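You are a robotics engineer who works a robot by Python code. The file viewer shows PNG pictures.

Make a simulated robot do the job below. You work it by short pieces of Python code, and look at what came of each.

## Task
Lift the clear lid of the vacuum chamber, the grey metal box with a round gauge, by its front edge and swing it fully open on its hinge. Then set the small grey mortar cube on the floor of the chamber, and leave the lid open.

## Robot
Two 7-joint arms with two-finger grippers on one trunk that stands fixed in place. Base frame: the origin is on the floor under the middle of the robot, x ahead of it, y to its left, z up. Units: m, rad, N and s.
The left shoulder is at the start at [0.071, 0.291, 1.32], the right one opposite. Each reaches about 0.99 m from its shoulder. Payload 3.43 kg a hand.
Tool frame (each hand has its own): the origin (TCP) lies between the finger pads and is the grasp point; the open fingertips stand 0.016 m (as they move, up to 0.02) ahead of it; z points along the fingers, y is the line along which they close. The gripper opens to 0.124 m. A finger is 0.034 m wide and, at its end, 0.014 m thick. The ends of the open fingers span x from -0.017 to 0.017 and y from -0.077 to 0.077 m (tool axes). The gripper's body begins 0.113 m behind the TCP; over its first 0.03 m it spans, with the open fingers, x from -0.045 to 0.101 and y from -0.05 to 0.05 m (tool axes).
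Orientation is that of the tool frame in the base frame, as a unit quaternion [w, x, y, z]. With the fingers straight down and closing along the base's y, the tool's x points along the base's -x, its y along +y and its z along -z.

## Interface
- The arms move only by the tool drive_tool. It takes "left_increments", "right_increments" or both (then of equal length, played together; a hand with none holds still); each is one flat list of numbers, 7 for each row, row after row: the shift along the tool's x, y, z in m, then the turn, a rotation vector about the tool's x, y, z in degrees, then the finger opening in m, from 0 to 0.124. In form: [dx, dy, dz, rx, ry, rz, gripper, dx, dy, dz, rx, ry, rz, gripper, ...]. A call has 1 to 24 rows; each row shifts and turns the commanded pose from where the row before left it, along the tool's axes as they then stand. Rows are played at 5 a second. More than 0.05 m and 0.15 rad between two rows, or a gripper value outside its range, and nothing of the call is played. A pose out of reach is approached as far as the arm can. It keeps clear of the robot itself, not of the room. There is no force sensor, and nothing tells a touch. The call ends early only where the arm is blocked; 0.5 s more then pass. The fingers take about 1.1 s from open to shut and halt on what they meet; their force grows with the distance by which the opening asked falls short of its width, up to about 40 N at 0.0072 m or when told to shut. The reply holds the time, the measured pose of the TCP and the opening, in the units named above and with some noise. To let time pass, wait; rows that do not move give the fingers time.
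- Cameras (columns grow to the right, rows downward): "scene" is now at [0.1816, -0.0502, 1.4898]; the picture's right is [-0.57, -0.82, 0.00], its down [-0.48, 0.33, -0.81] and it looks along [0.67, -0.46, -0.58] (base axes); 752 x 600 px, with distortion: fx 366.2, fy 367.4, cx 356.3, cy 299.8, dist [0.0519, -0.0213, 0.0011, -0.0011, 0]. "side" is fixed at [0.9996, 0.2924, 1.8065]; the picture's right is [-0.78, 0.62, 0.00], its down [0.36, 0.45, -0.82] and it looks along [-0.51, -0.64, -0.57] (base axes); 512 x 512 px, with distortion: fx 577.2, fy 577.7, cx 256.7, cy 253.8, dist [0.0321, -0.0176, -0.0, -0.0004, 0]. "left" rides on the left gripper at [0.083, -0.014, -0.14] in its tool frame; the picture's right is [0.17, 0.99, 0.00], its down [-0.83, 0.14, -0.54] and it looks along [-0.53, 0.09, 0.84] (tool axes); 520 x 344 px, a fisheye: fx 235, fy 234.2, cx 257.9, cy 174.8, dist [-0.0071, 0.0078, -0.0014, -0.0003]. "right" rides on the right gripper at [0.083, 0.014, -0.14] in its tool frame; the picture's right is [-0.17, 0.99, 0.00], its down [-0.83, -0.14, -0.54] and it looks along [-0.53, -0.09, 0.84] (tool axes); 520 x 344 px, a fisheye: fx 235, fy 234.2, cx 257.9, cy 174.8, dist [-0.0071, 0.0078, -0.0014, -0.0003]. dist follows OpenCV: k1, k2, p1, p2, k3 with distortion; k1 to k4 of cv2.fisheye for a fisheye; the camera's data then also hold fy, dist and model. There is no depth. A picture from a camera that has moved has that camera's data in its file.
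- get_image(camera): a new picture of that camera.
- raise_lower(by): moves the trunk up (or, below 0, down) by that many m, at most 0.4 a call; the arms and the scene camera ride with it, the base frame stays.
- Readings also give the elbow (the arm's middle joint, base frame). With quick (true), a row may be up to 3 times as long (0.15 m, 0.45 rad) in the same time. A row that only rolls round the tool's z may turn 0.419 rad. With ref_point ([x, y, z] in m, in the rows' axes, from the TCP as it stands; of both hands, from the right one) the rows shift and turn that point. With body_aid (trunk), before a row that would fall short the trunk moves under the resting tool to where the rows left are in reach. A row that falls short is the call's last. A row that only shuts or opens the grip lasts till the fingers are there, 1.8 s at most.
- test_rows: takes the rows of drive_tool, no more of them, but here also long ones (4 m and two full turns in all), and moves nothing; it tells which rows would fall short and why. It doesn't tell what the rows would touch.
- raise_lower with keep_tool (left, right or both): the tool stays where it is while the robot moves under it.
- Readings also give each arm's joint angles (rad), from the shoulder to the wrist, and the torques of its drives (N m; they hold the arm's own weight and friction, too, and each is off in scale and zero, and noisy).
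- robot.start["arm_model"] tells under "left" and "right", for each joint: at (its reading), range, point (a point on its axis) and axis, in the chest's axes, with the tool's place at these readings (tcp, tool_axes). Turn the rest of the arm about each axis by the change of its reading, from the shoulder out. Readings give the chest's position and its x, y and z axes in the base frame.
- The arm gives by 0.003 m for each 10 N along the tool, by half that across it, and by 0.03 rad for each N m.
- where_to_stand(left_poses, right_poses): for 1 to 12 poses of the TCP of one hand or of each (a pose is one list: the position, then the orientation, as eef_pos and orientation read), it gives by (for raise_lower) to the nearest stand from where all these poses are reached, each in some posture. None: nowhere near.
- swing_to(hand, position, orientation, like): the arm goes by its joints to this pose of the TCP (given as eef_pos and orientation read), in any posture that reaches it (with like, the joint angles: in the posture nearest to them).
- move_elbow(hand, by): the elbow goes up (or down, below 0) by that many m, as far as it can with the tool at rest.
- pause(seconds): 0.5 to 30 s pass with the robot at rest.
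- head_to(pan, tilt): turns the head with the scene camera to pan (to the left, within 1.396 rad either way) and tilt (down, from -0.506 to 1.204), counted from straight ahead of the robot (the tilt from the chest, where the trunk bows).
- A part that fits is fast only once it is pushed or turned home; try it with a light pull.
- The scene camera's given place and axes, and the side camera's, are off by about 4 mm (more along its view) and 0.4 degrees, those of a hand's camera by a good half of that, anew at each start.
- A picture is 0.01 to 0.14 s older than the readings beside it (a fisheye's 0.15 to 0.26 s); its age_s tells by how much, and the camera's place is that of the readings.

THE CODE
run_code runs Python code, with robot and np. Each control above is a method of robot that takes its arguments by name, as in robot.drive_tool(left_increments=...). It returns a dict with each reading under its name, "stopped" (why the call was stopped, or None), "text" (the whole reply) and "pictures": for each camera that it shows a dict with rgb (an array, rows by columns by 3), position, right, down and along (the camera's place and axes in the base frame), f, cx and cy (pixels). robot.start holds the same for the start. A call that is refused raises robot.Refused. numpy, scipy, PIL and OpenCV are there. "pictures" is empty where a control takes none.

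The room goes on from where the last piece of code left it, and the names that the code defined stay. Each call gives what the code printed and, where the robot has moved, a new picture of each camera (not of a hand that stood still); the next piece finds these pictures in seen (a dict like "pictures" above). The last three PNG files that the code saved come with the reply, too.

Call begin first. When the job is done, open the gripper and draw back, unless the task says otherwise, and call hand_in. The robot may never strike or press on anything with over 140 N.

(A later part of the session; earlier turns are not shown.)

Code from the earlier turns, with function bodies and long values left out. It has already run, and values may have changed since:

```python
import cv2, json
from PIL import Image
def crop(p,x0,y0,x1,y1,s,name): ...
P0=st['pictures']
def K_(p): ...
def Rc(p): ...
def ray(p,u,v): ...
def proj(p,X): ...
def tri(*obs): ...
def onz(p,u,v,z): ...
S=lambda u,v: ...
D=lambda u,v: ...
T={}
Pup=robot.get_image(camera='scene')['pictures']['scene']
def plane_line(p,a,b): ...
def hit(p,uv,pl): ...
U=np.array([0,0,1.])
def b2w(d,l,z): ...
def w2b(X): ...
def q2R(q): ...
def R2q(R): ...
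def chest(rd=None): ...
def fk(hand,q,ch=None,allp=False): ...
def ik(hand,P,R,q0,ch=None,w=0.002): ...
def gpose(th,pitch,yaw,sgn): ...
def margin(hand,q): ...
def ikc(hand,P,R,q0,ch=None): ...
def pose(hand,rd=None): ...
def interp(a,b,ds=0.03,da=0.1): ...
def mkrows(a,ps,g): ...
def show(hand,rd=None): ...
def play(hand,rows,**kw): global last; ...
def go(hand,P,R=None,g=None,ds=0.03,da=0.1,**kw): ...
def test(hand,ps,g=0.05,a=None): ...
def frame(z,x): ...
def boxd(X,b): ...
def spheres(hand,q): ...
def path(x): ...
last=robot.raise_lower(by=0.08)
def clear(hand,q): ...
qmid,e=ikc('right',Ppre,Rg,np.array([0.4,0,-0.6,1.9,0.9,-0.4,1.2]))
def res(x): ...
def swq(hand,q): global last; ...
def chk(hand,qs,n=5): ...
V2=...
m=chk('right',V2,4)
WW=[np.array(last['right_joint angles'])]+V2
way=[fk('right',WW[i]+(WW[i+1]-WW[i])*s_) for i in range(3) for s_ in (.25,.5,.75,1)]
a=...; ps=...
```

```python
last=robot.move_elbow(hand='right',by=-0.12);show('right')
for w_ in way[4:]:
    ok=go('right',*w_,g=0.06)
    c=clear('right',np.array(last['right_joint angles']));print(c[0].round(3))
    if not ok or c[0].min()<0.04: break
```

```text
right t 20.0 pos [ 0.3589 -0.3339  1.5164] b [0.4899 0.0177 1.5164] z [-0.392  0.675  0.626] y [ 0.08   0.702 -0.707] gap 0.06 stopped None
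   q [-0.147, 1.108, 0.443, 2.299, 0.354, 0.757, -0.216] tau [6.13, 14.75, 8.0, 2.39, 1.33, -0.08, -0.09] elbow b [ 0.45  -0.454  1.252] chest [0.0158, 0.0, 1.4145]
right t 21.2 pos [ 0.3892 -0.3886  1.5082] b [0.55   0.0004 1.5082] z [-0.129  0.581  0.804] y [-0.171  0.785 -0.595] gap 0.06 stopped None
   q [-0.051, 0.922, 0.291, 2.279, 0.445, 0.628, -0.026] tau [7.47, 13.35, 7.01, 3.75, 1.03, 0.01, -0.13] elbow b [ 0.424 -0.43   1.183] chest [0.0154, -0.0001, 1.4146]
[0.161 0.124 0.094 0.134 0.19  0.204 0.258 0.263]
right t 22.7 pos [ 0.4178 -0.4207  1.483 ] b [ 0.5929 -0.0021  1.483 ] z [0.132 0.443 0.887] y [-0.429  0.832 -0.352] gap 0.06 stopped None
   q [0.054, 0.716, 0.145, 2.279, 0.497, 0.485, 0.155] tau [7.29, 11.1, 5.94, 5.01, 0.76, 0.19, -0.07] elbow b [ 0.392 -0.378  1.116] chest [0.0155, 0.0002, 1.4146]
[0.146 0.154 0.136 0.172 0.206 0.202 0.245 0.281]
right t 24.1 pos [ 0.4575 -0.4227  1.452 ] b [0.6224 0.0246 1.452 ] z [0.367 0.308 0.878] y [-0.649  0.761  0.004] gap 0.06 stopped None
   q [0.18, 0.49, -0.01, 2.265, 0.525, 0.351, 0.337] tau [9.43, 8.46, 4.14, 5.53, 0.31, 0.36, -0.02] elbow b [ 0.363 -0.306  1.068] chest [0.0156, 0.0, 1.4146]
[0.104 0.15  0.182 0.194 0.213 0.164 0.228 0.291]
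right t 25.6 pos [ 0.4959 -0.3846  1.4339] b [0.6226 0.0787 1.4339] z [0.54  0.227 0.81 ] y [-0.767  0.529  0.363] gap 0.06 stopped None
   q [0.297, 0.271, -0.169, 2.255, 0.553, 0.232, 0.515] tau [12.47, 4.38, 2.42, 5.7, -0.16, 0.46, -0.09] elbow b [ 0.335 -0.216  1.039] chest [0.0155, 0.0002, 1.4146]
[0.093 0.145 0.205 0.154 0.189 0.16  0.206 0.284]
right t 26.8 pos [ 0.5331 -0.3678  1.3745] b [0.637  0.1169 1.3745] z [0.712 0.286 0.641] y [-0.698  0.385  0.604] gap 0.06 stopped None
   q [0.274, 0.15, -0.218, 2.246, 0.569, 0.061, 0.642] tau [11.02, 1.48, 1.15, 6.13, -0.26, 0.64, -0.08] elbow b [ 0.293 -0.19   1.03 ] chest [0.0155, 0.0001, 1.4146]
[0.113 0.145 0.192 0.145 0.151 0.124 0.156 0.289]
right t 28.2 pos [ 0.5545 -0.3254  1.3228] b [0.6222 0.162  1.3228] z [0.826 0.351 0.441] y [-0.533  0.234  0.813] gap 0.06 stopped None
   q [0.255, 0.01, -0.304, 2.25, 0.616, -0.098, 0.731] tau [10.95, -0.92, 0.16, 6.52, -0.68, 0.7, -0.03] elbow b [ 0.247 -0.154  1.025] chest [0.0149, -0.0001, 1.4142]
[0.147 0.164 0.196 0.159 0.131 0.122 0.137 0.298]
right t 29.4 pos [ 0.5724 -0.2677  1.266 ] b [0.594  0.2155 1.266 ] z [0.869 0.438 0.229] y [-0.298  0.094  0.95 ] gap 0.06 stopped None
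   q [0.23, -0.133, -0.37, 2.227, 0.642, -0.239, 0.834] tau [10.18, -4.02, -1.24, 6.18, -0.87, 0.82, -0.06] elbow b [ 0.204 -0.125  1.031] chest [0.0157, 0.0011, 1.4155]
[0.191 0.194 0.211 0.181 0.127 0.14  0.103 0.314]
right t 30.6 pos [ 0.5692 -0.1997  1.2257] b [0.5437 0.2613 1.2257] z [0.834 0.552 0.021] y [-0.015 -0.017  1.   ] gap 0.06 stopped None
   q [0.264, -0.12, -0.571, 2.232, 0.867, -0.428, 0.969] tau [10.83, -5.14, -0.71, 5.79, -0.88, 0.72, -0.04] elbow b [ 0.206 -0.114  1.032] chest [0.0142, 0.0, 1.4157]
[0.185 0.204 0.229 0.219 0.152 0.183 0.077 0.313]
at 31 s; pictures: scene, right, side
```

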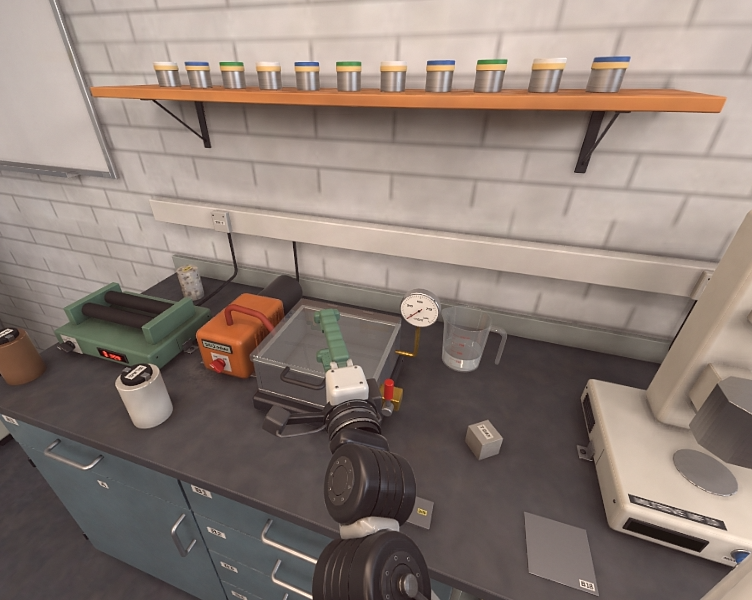

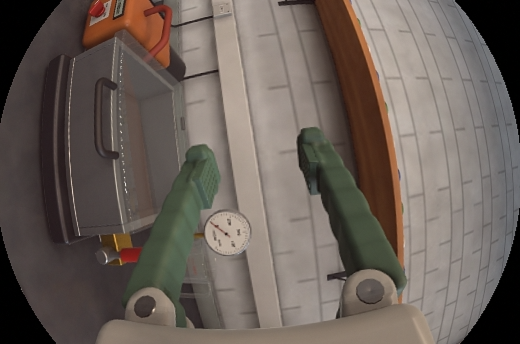

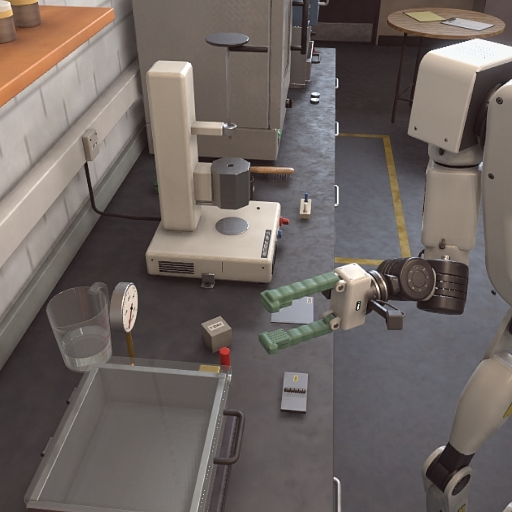

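```python
def snap(cam):
    robot.pause(seconds=0.5)
    return robot.get_image(camera=cam)['pictures'][cam]
def big(p,name,s=3,rot=0):
    im=cv2.resize(p['rgb'],None,fx=s,fy=s,interpolation=cv2.INTER_CUBIC);Image.fromarray(im).save(name)
VA=snap('right')
_,Rv=gpose(0,40,35,1)
go('right',b2w(0.66,0.33,1.17),Rv,g=0.06)
VB=snap('right')
Pg,Rg=gpose(0,10,35,1)
go('right',b2w(0.53,0.30,1.17),Rg,g=0.06)
go('right',b2w(0.53,0.30,1.078),Rg,g=0.06)
VC=snap('right')
big(VA,'a.png');big(VB,'b.png');big(VC,'c.png')
```

```text
right t 33.6 pos [ 0.7016 -0.2349  1.1732] b [0.6622 0.33   1.1732] z [ 0.63   0.574 -0.523] y [ 0.639 -0.001  0.769] gap 0.06 stopped None
   q [0.759, -0.159, -0.243, 1.868, 1.049, -1.229, 1.161] tau [22.15, -3.37, -1.3, 5.16, -0.81, 0.54, -0.05] elbow b [0.331 0.016 1.092] chest [0.0139, 0.0001, 1.4158]
right t 36.0 pos [ 0.5865 -0.1621  1.1683] b [0.5293 0.3001 1.1683] z [ 0.807  0.572 -0.144] y [0.175 0.    0.985] gap 0.06 stopped None
   q [0.417, -0.019, -0.773, 2.1, 1.173, -0.565, 1.115] tau [13.92, -4.51, 0.78, 5.73, -0.91, 0.75, 0.11] elbow b [ 0.266 -0.1    1.034] chest [0.0138, 0.0002, 1.4163]
right t 37.2 pos [ 0.5899 -0.1622  1.0786] b [0.5318 0.3024 1.0786] z [ 0.808  0.572 -0.143] y [ 0.175 -0.001  0.985] gap 0.06 stopped None
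   q [0.353, 0.089, -0.812, 1.908, 1.066, -0.435, 1.442] tau [12.63, -3.47, 1.37, 6.67, -0.39, 0.89, -0.05] elbow b [ 0.284 -0.148  1.03 ] chest [0.0153, -0.0002, 1.4166]
at 38 s; pictures: scene, right, left, side, a.png, b.png, c.png
```

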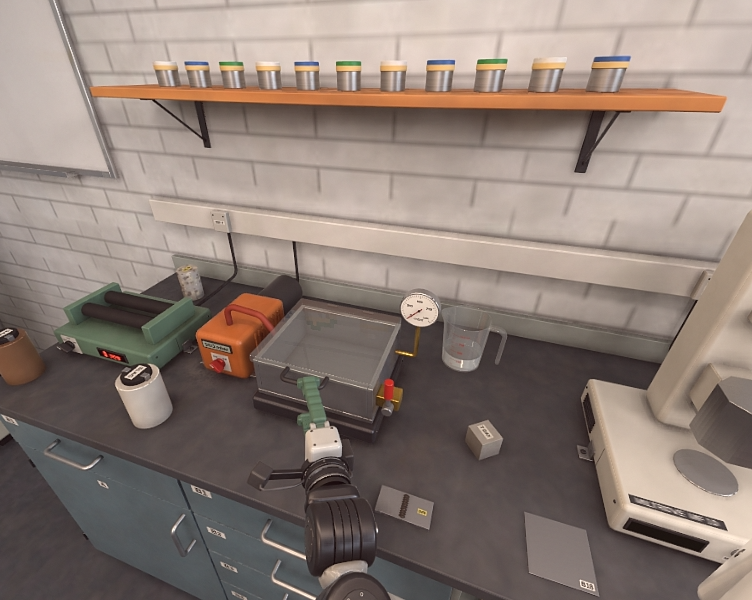

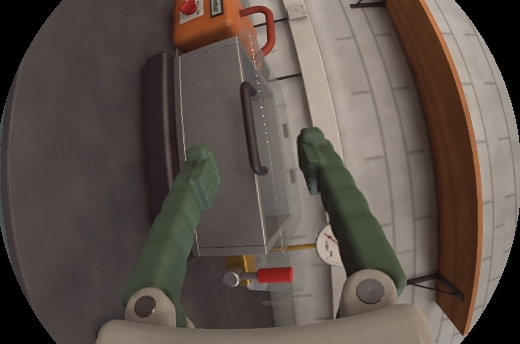

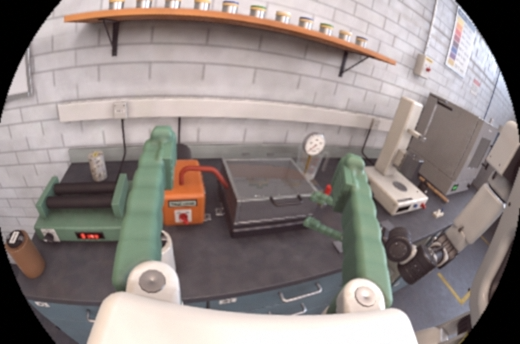

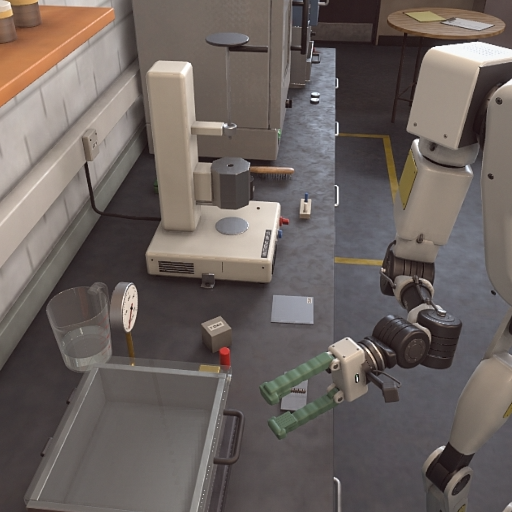

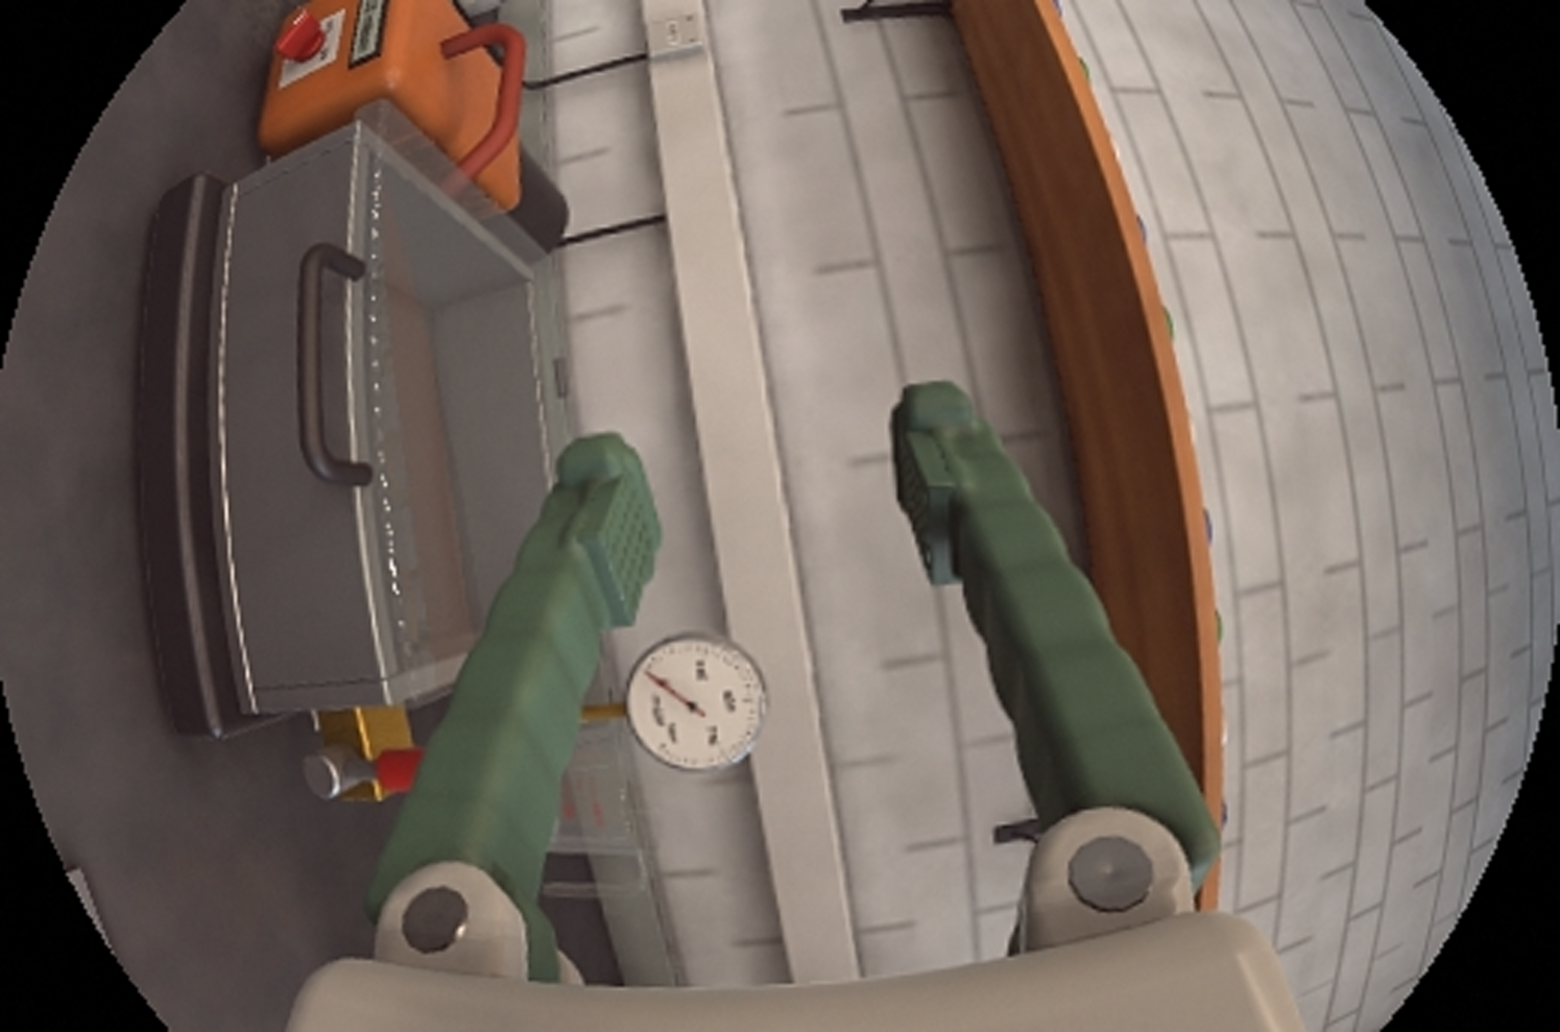

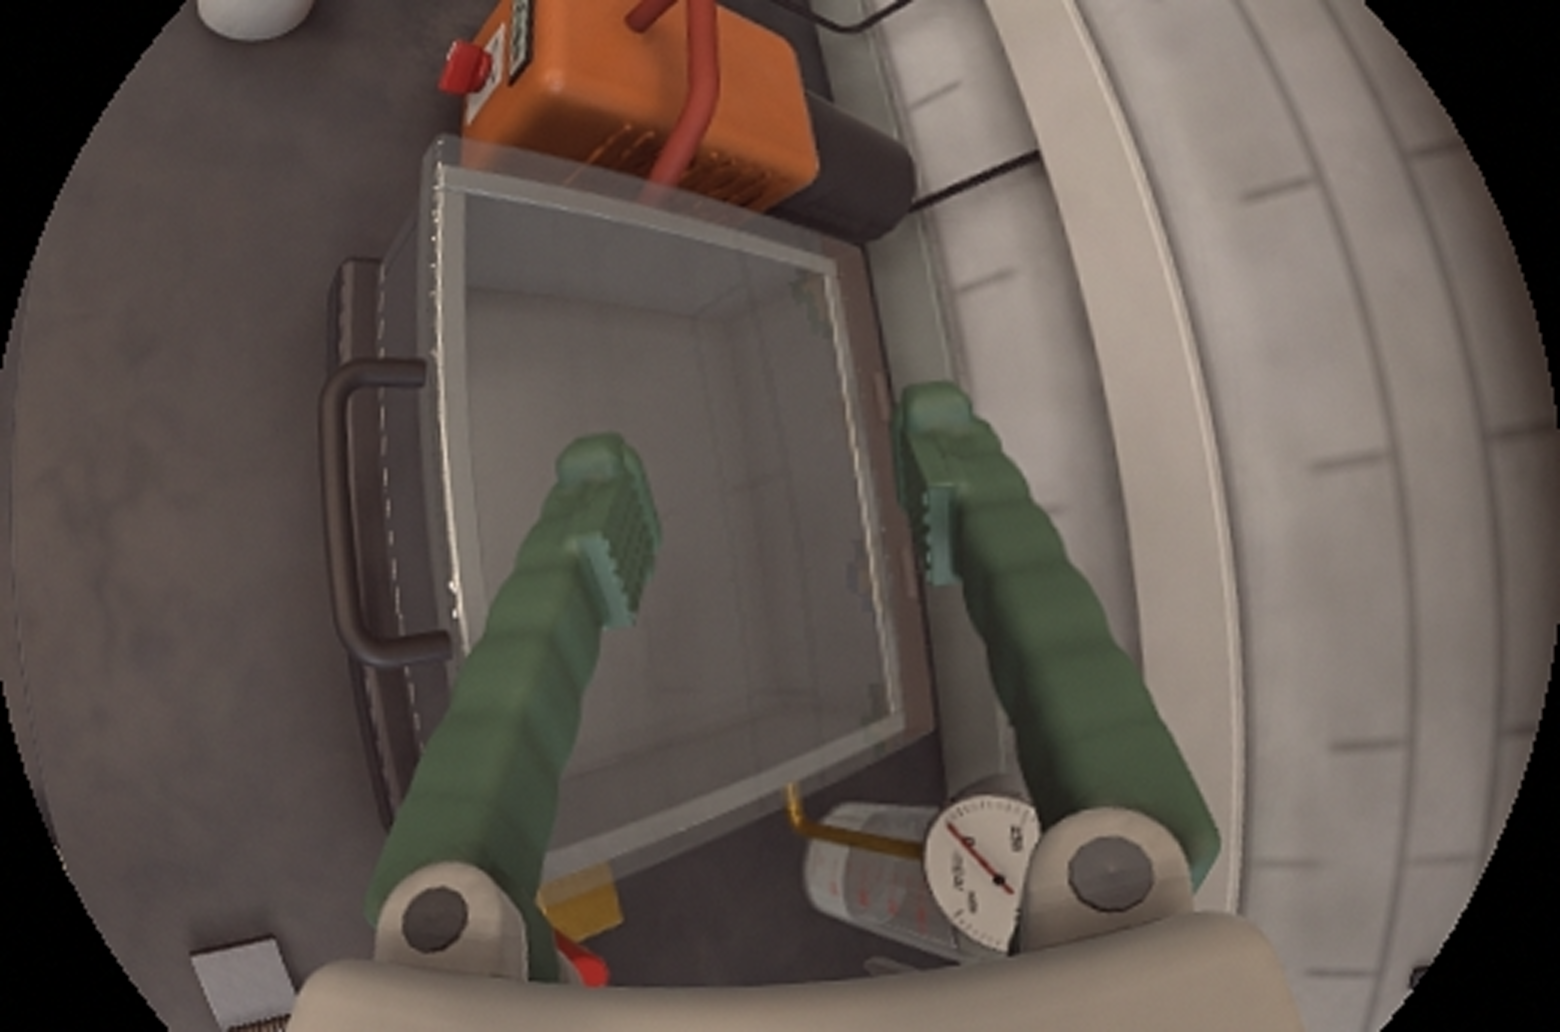

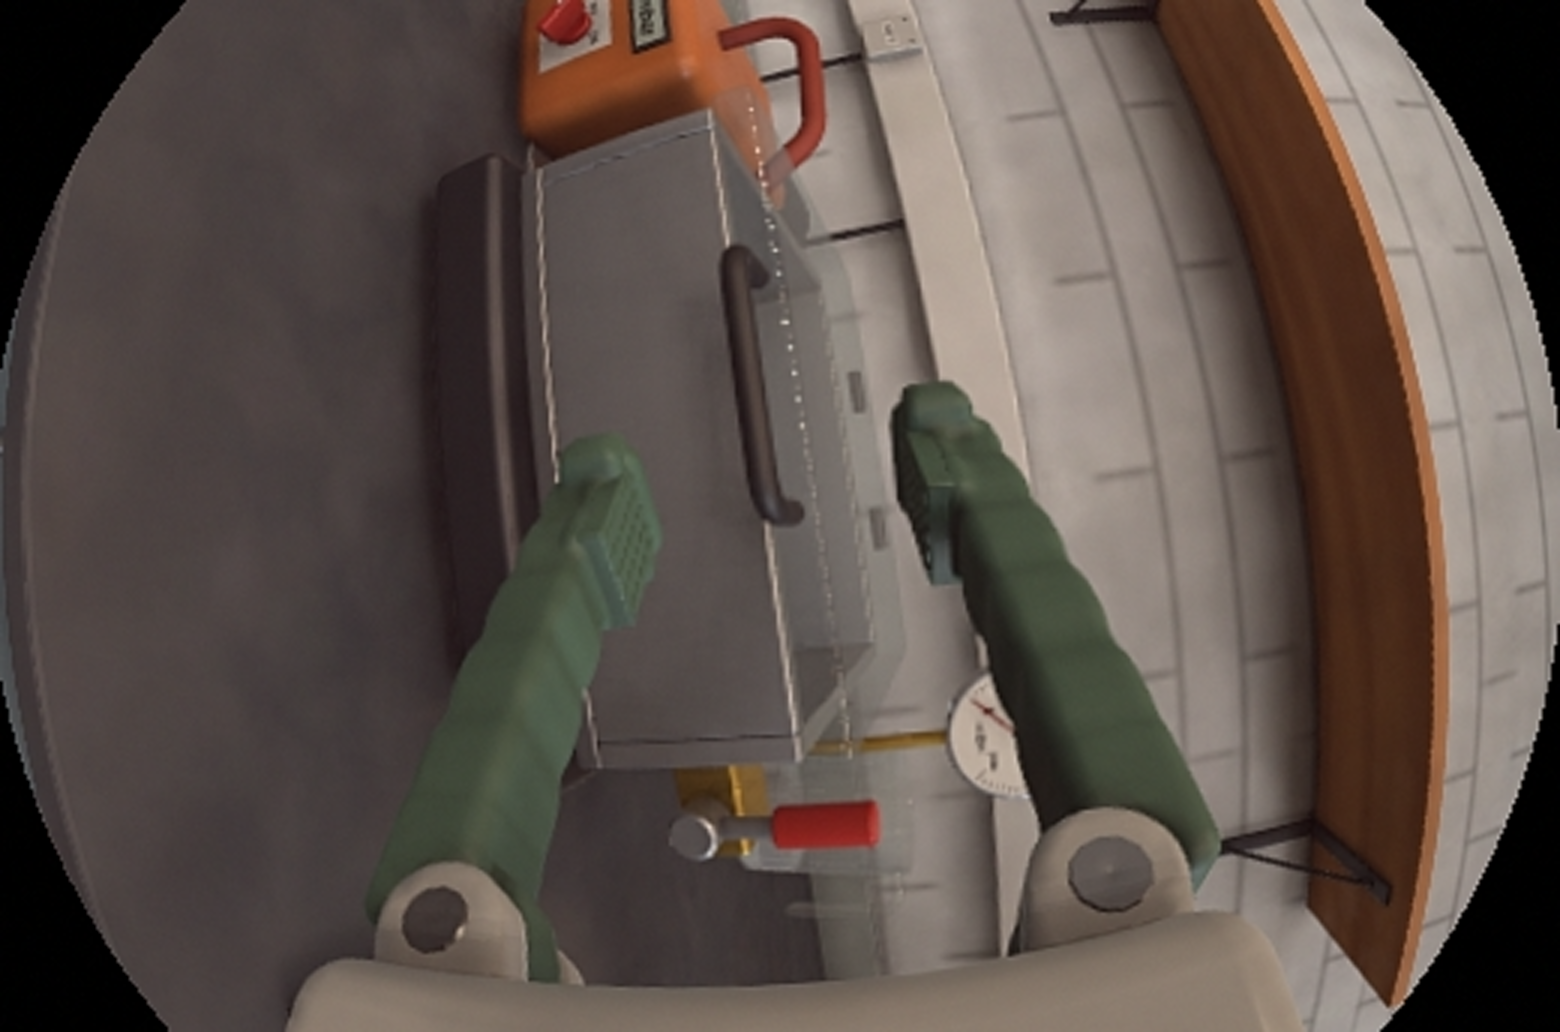

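```python
def Z(p,s=3,x0=0,y0=0): return lambda u,v:(p,x0+(u+.5)/s-.5,y0+(v+.5)/s-.5)
a_,b_,c_=Z(VA),Z(VB),Z(VC)
pts={'rootL':(a_(360,267),b_(423,373),c_(760,273)),
'rootR':(a_(366,475),b_(449,645),c_(793,511)),
'rim in back L':(a_(531,281),b_(822,273)),
'rim out front L':(a_(358,122),b_(437,165),c_(712,111)),
'rim out front R':(a_(390,706),c_(799,761)),
'hingeL':(a_(561,377),b_(884,398),c_(856,392)),
'hingeR':(b_(910,573),c_(879,528)),
'gauge':(a_(694,707),b_(998,878)),
'floor back L':(a_(431,310),b_(698,317)),
}
for k,v in pts.items():
    X,e=tri(*v);print(k,w2b(X),e)
# the bar as a line
def pl3(f,a,b): 
    A,Bq=f(*a),f(*b);return plane_line(A[0],A[1:],Bq[1:])
pls=[pl3(a_,(308,300),(314,430)),pl3(b_,(332,430),(344,600)),pl3(c_,(738,300),(765,470))]
for l_ in (0.33,0.37):
    A=np.array([w2b(n)[[0,2]] for o,n in pls]);bb=np.array([o@n-w2b(n)[1]*l_ for o,n in pls]);x=np.linalg.lstsq(A,bb,rcond=None)[0];print('bar',l_,x,A@x-bb)
for k,X in T.items(): print(k,w2b(X))
```

```text
rootL [0.6158 0.3952 1.063 ] [0.0006, 0.0014, 0.0009]
rootR [0.6167 0.3042 1.0624] [0.0003, 0.0011, 0.0008]
rim in back L [0.8505 0.4763 1.0506] [0.0006, 0.0006]
rim out front L [0.6247 0.4865 1.0501] [0.0005, 0.0013, 0.001]
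rim out front R [0.6281 0.2096 1.0485] [0.0003, 0.0003]
hingeL [0.8774 0.4014 1.0589] [0.0012, 0.0012, 0.0002]
hingeR [0.8739 0.2994 1.0613] [0.0009, 0.0009]
gauge [0.8027 0.1596 1.1404] [0.0002, 0.0002]
floor back L [0.8109 0.462  0.9843] [0.0045, 0.0045]
bar 0.33 [0.5836 1.063 ] [ 0. -0. -0.]
bar 0.37 [0.5838 1.0617] [-0.0005  0.0002  0.0003]
handle R root [0.624  0.306  1.0642]
handle L root [0.6236 0.3956 1.0648]
handle R corner [0.5952 0.307  1.0645]
handle L corner [0.5945 0.3914 1.0639]
red top [0.6415 0.1807 1.077 ]
gauge c [0.8096 0.159  1.1432]
rim inner back R [0.8606 0.2246 1.0527]
rim inner back L [0.8634 0.4744 1.0488]
rim outer front R [0.6354 0.2117 1.0508]
cube top a [ 0.7296 -0.0215  0.9532]
cube top b [ 0.6926 -0.0526  0.951 ]
cube top c [ 0.6619 -0.0138  0.9509]
cube top d [0.6996 0.0165 0.9525]
hinge R [0.8787 0.2988 1.0667]
hinge L [0.8798 0.3989 1.0652]
at 38 s; pictures: none, as the robot has not moved
```

```python
pls=[pl3(a_,(1095,200),(1205,750)),pl3(c_,(1350,200),(1430,750)),plane_line(P0['side'],(0,320/3),(343/3,57/3)),plane_line(Pup,(300/2,485/2),(1150/2,487/2))]
for l_ in (0.2,0.4):
    A=np.array([w2b(n)[[0,2]] for o,n in pls]);bb=np.array([o@n-w2b(n)[1]*l_ for o,n in pls]);x=np.linalg.lstsq(A,bb,rcond=None)[0];print('shelf',l_,x,A@x-bb)
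Hc=np.array([0.875,0.35,1.0615]);RAD=0.2913
def pit(th): return float(np.interp(th,[0,40,80,110],[10,30,42,45]))
def arc(th,s=0.005,pitch=None,yaw=35):
    P,R=gpose(th,pit(th) if pitch is None else pitch,yaw,1);return P-s*R[:,2]+0.001*U,R
P,R=arc(0)
test('right',[(P,R)]+[arc(t) for t in range(5,116,5)],0.01)
go('right',P-0.03*R[:,2],R,g=0.035,ds=0.015)
go('right',P,R,g=0.035,ds=0.008)
VD=snap('right');big(VD,'a.png')
Sd=robot.get_image(camera='side')['pictures']['side'];crop(Sd,180,360,340,500,6,'b.png')
```

```text
shelf 0.2 [0.9131 1.5303] [-0.0037  0.0017 -0.0013  0.003 ]
shelf 0.4 [0.9165 1.529 ] [-0.008   0.0047 -0.0017  0.0047]
every row is in reach
right t 38.7 pos [ 0.6254 -0.1605  1.0666] b [0.5557 0.3287 1.0666] z [ 0.804  0.577 -0.142] y [ 0.174 -0.001  0.985] gap 0.0347 stopped None
   q [0.414, 0.073, -0.773, 1.784, 0.99, -0.436, 1.534] tau [14.56, -3.68, 1.69, 6.81, -0.31, 0.87, -0.06] elbow b [ 0.294 -0.129  1.033] chest [0.0153, -0.0001, 1.4165]
right t 40.0 pos [ 0.6541 -0.1642  1.0623] b [0.5786 0.3464 1.0623] z [ 0.808  0.572 -0.139] y [ 0.172 -0.004  0.985] gap 0.0347 stopped None
   q [0.464, 0.059, -0.738, 1.698, 0.941, -0.436, 1.587] tau [15.69, -3.52, 1.3, 6.66, -0.11, 0.94, -0.05] elbow b [ 0.305 -0.108  1.04 ] chest [0.0153, 0.0002, 1.4165]
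at 40 s; pictures: scene, right, side, a.png, b.png
```

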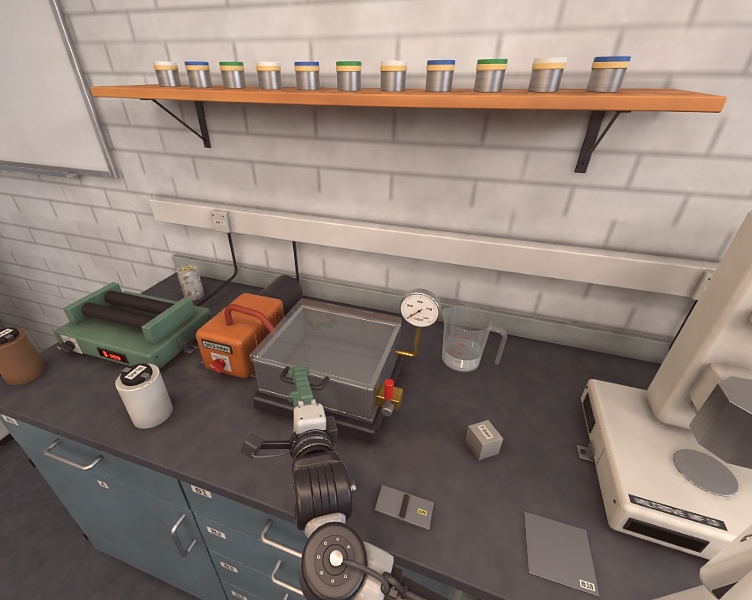

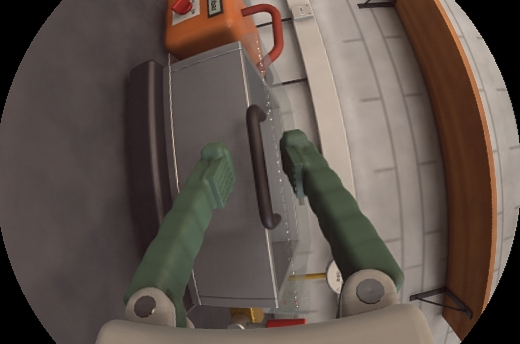

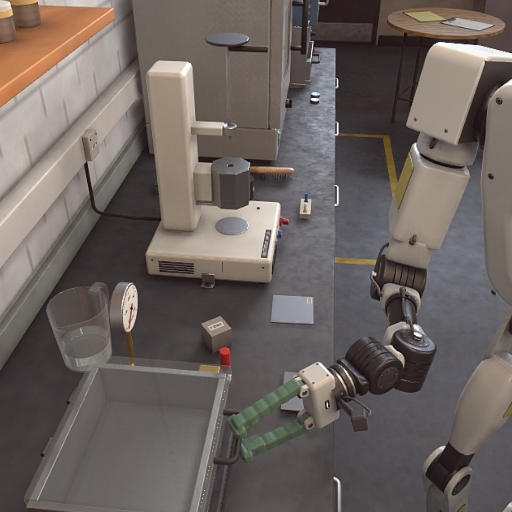

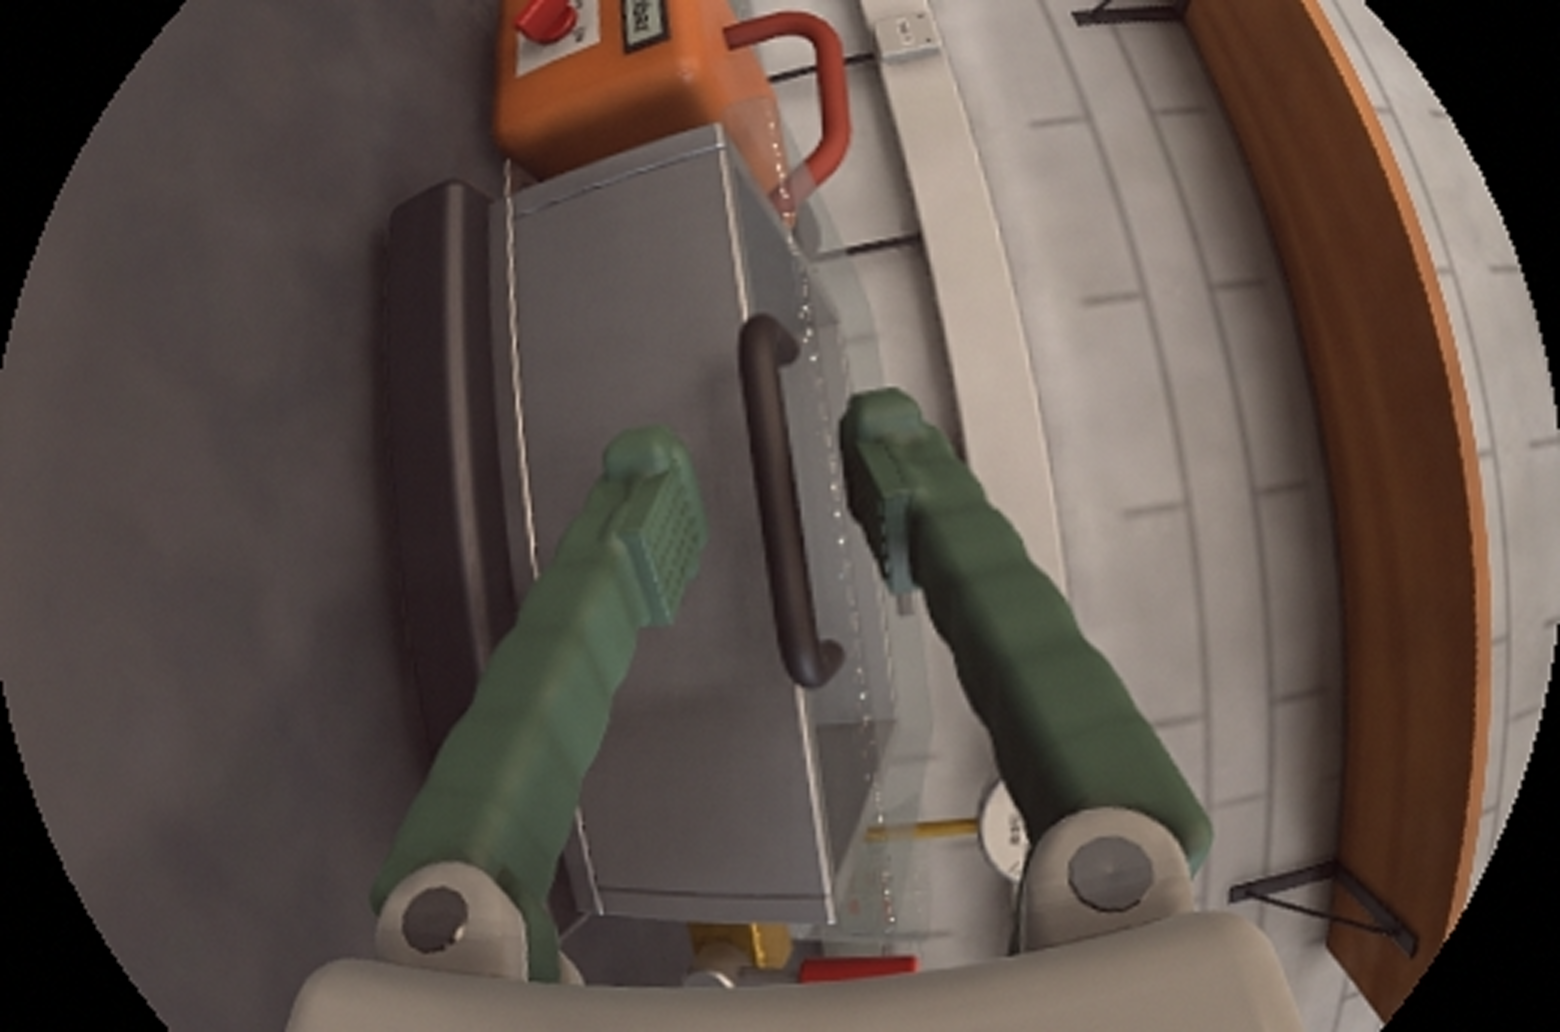

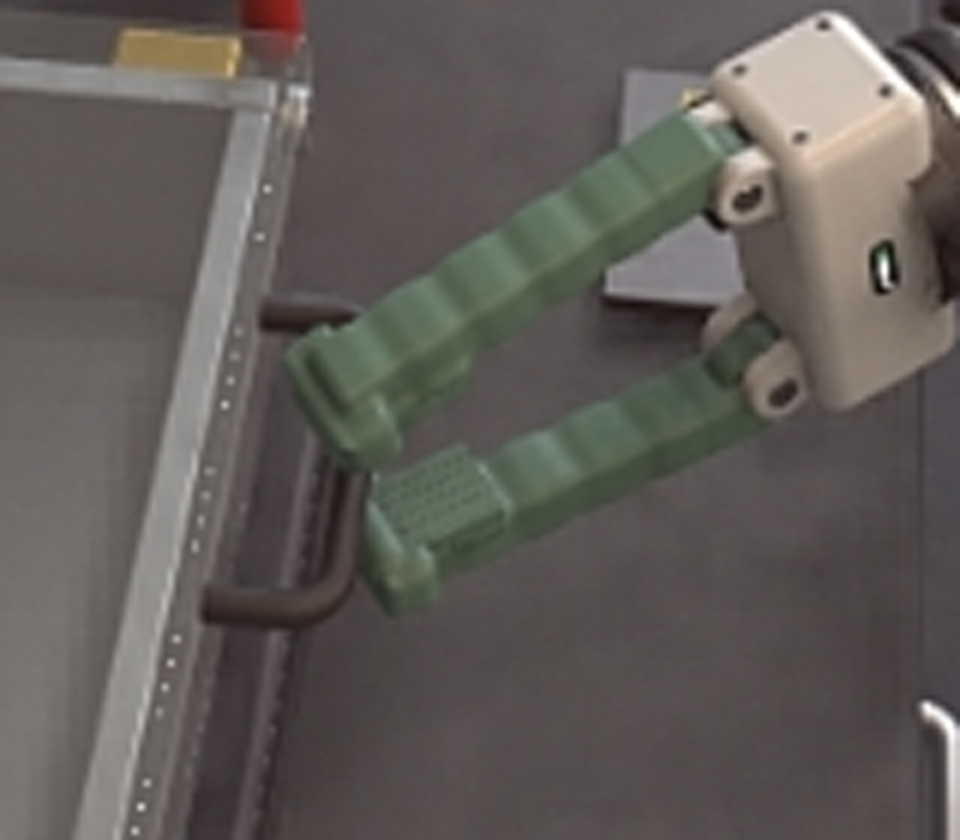

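```python
def overlay(p,pts,box,s,name,lines=()):
    x0,y0,x1,y1=box
    im=cv2.resize(np.ascontiguousarray(p['rgb'][y0:y1,x0:x1]),None,fx=s,fy=s,interpolation=cv2.INTER_CUBIC)
    f=lambda X:((proj(p,X)-[x0,y0]+.5)*s-.5).round().astype(np.int32)
    for X,c in pts:
        for u in f(X): cv2.circle(im,(int(u[0]),int(u[1])),3,c,-1)
    for X,c in lines: cv2.polylines(im,[f(X)],False,c,1)
    Image.fromarray(im).save(name)
def fingerlines(hand,rd=None):
    rd=rd or last;P,R=pose(hand,rd);g=rd[hand+'_finger_gap']/2;o=[]
    for sg in (1,-1):
        o.append((np.array([P+R@np.array([x,sg*g,z]) for x,z in [(-.017,-.015),(-.017,.019),(.017,.019),(.017,-.015)]]),(255,255,0)))
    return o
def handle(th,Hc=None,RAD_=None):
    Hc=globals()['Hc'] if Hc is None else Hc;r_=RAD_ or RAD
    c,s_=np.cos(np.radians(th)),np.sin(np.radians(th))
    return np.array([b2w(Hc[0]-rr*c,Hc[1]+l,Hc[2]+rr*s_+0.001) for rr,l in [(r_-.033,.0455),(r_,.0455),(r_,0),(r_,-.0455),(r_-.033,-.0455)]])
ln=fingerlines('right')+[(handle(0),(255,0,0))]
overlay(Sd,[(pose('right')[0],(0,255,255))],(195,385,295,475),10,'a.png',ln)
overlay(seen['scene'],[(pose('right')[0],(0,255,255))],(270,350,350,420),12,'b.png',ln)
overlay(VD,[(pose('right')[0],(0,255,255))],(180,80,340,250),6,'c.png',ln)
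```

```text
at 40 s; pictures: a.png, b.png, c.png
```

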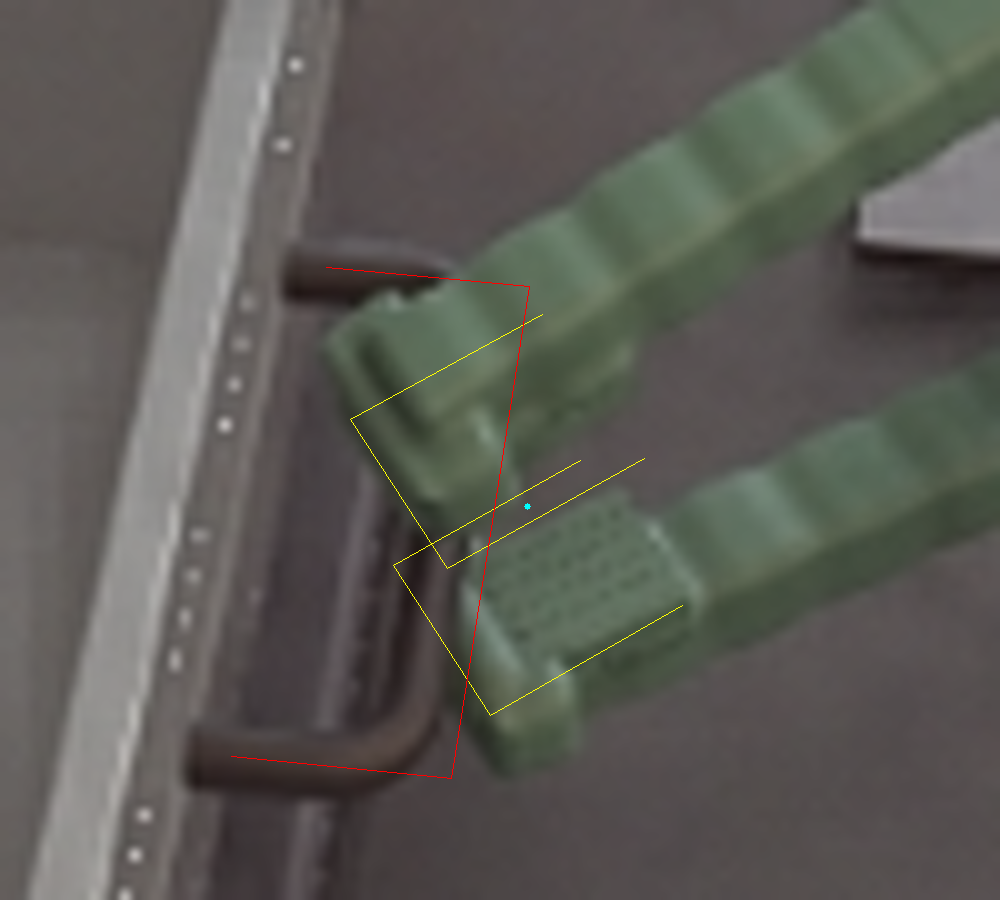

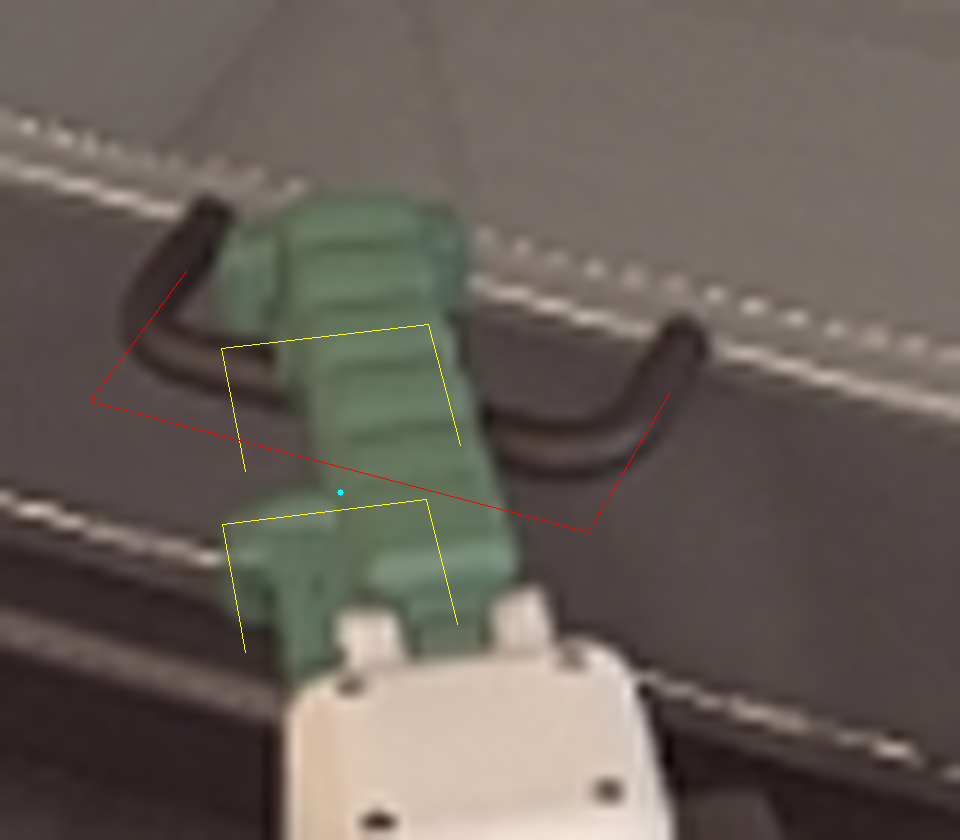

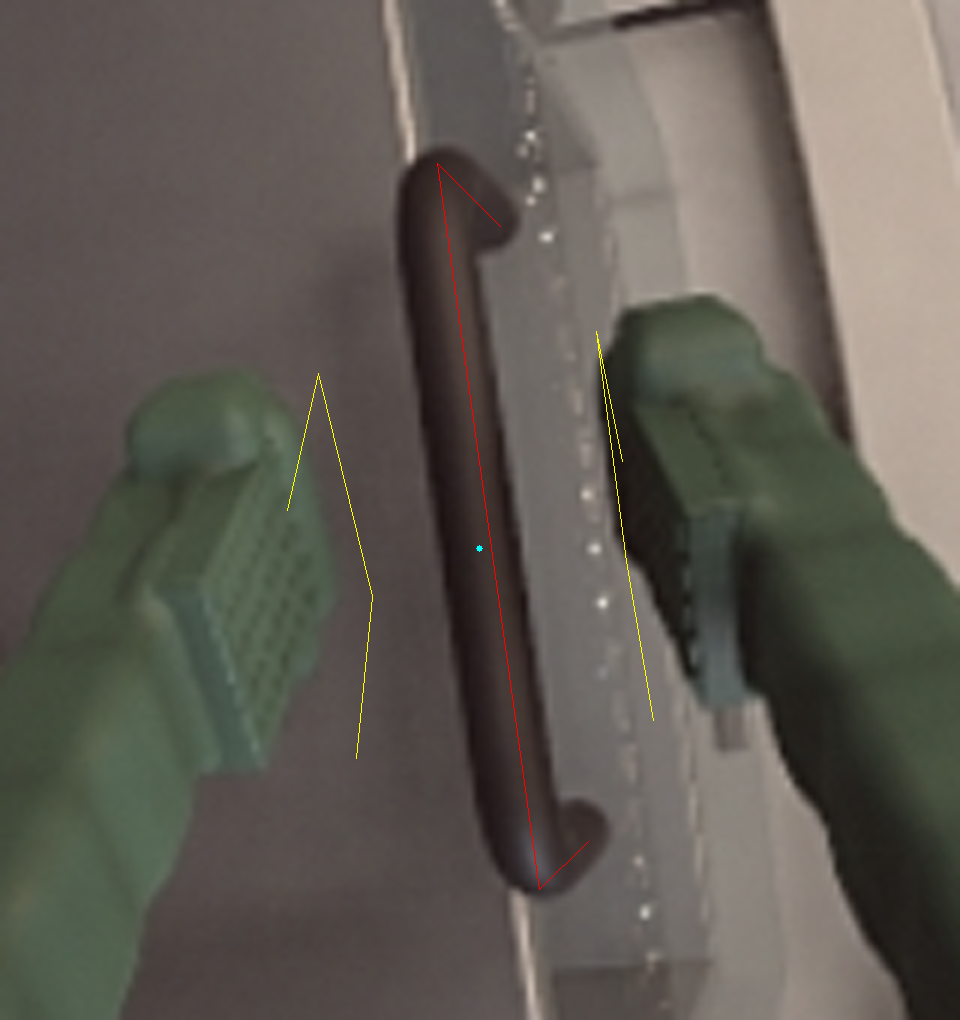

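```python
play('right',[[0,0,0,0,0,0,0.016]]*2);show('right')
VD=snap('right');Sd=robot.get_image(camera='side')['pictures']['side'];Sc=robot.get_image(camera='scene')['pictures']['scene']
ln=fingerlines('right')+[(handle(0),(255,0,0))]
overlay(Sd,[(pose('right')[0],(0,255,255))],(195,385,295,475),10,'a.png',ln)
overlay(Sc,[(pose('right')[0],(0,255,255))],(270,350,350,420),12,'b.png',ln)
overlay(VD,[(pose('right')[0],(0,255,255))],(180,80,340,250),6,'c.png',ln)
```

```text
right t 41.2 pos [ 0.6537 -0.1641  1.062 ] b [0.5783 0.3462 1.062 ] z [ 0.808  0.572 -0.139] y [ 0.172 -0.004  0.985] gap 0.0158 stopped None
   q [0.464, 0.059, -0.738, 1.698, 0.941, -0.436, 1.587] tau [16.55, -4.52, 1.54, 6.59, -0.12, 0.92, -0.02] elbow b [ 0.305 -0.108  1.04 ] chest [0.0151, -0.0, 1.4165]
at 42 s; pictures: scene, right, left, side, a.png, b.png, c.png
```

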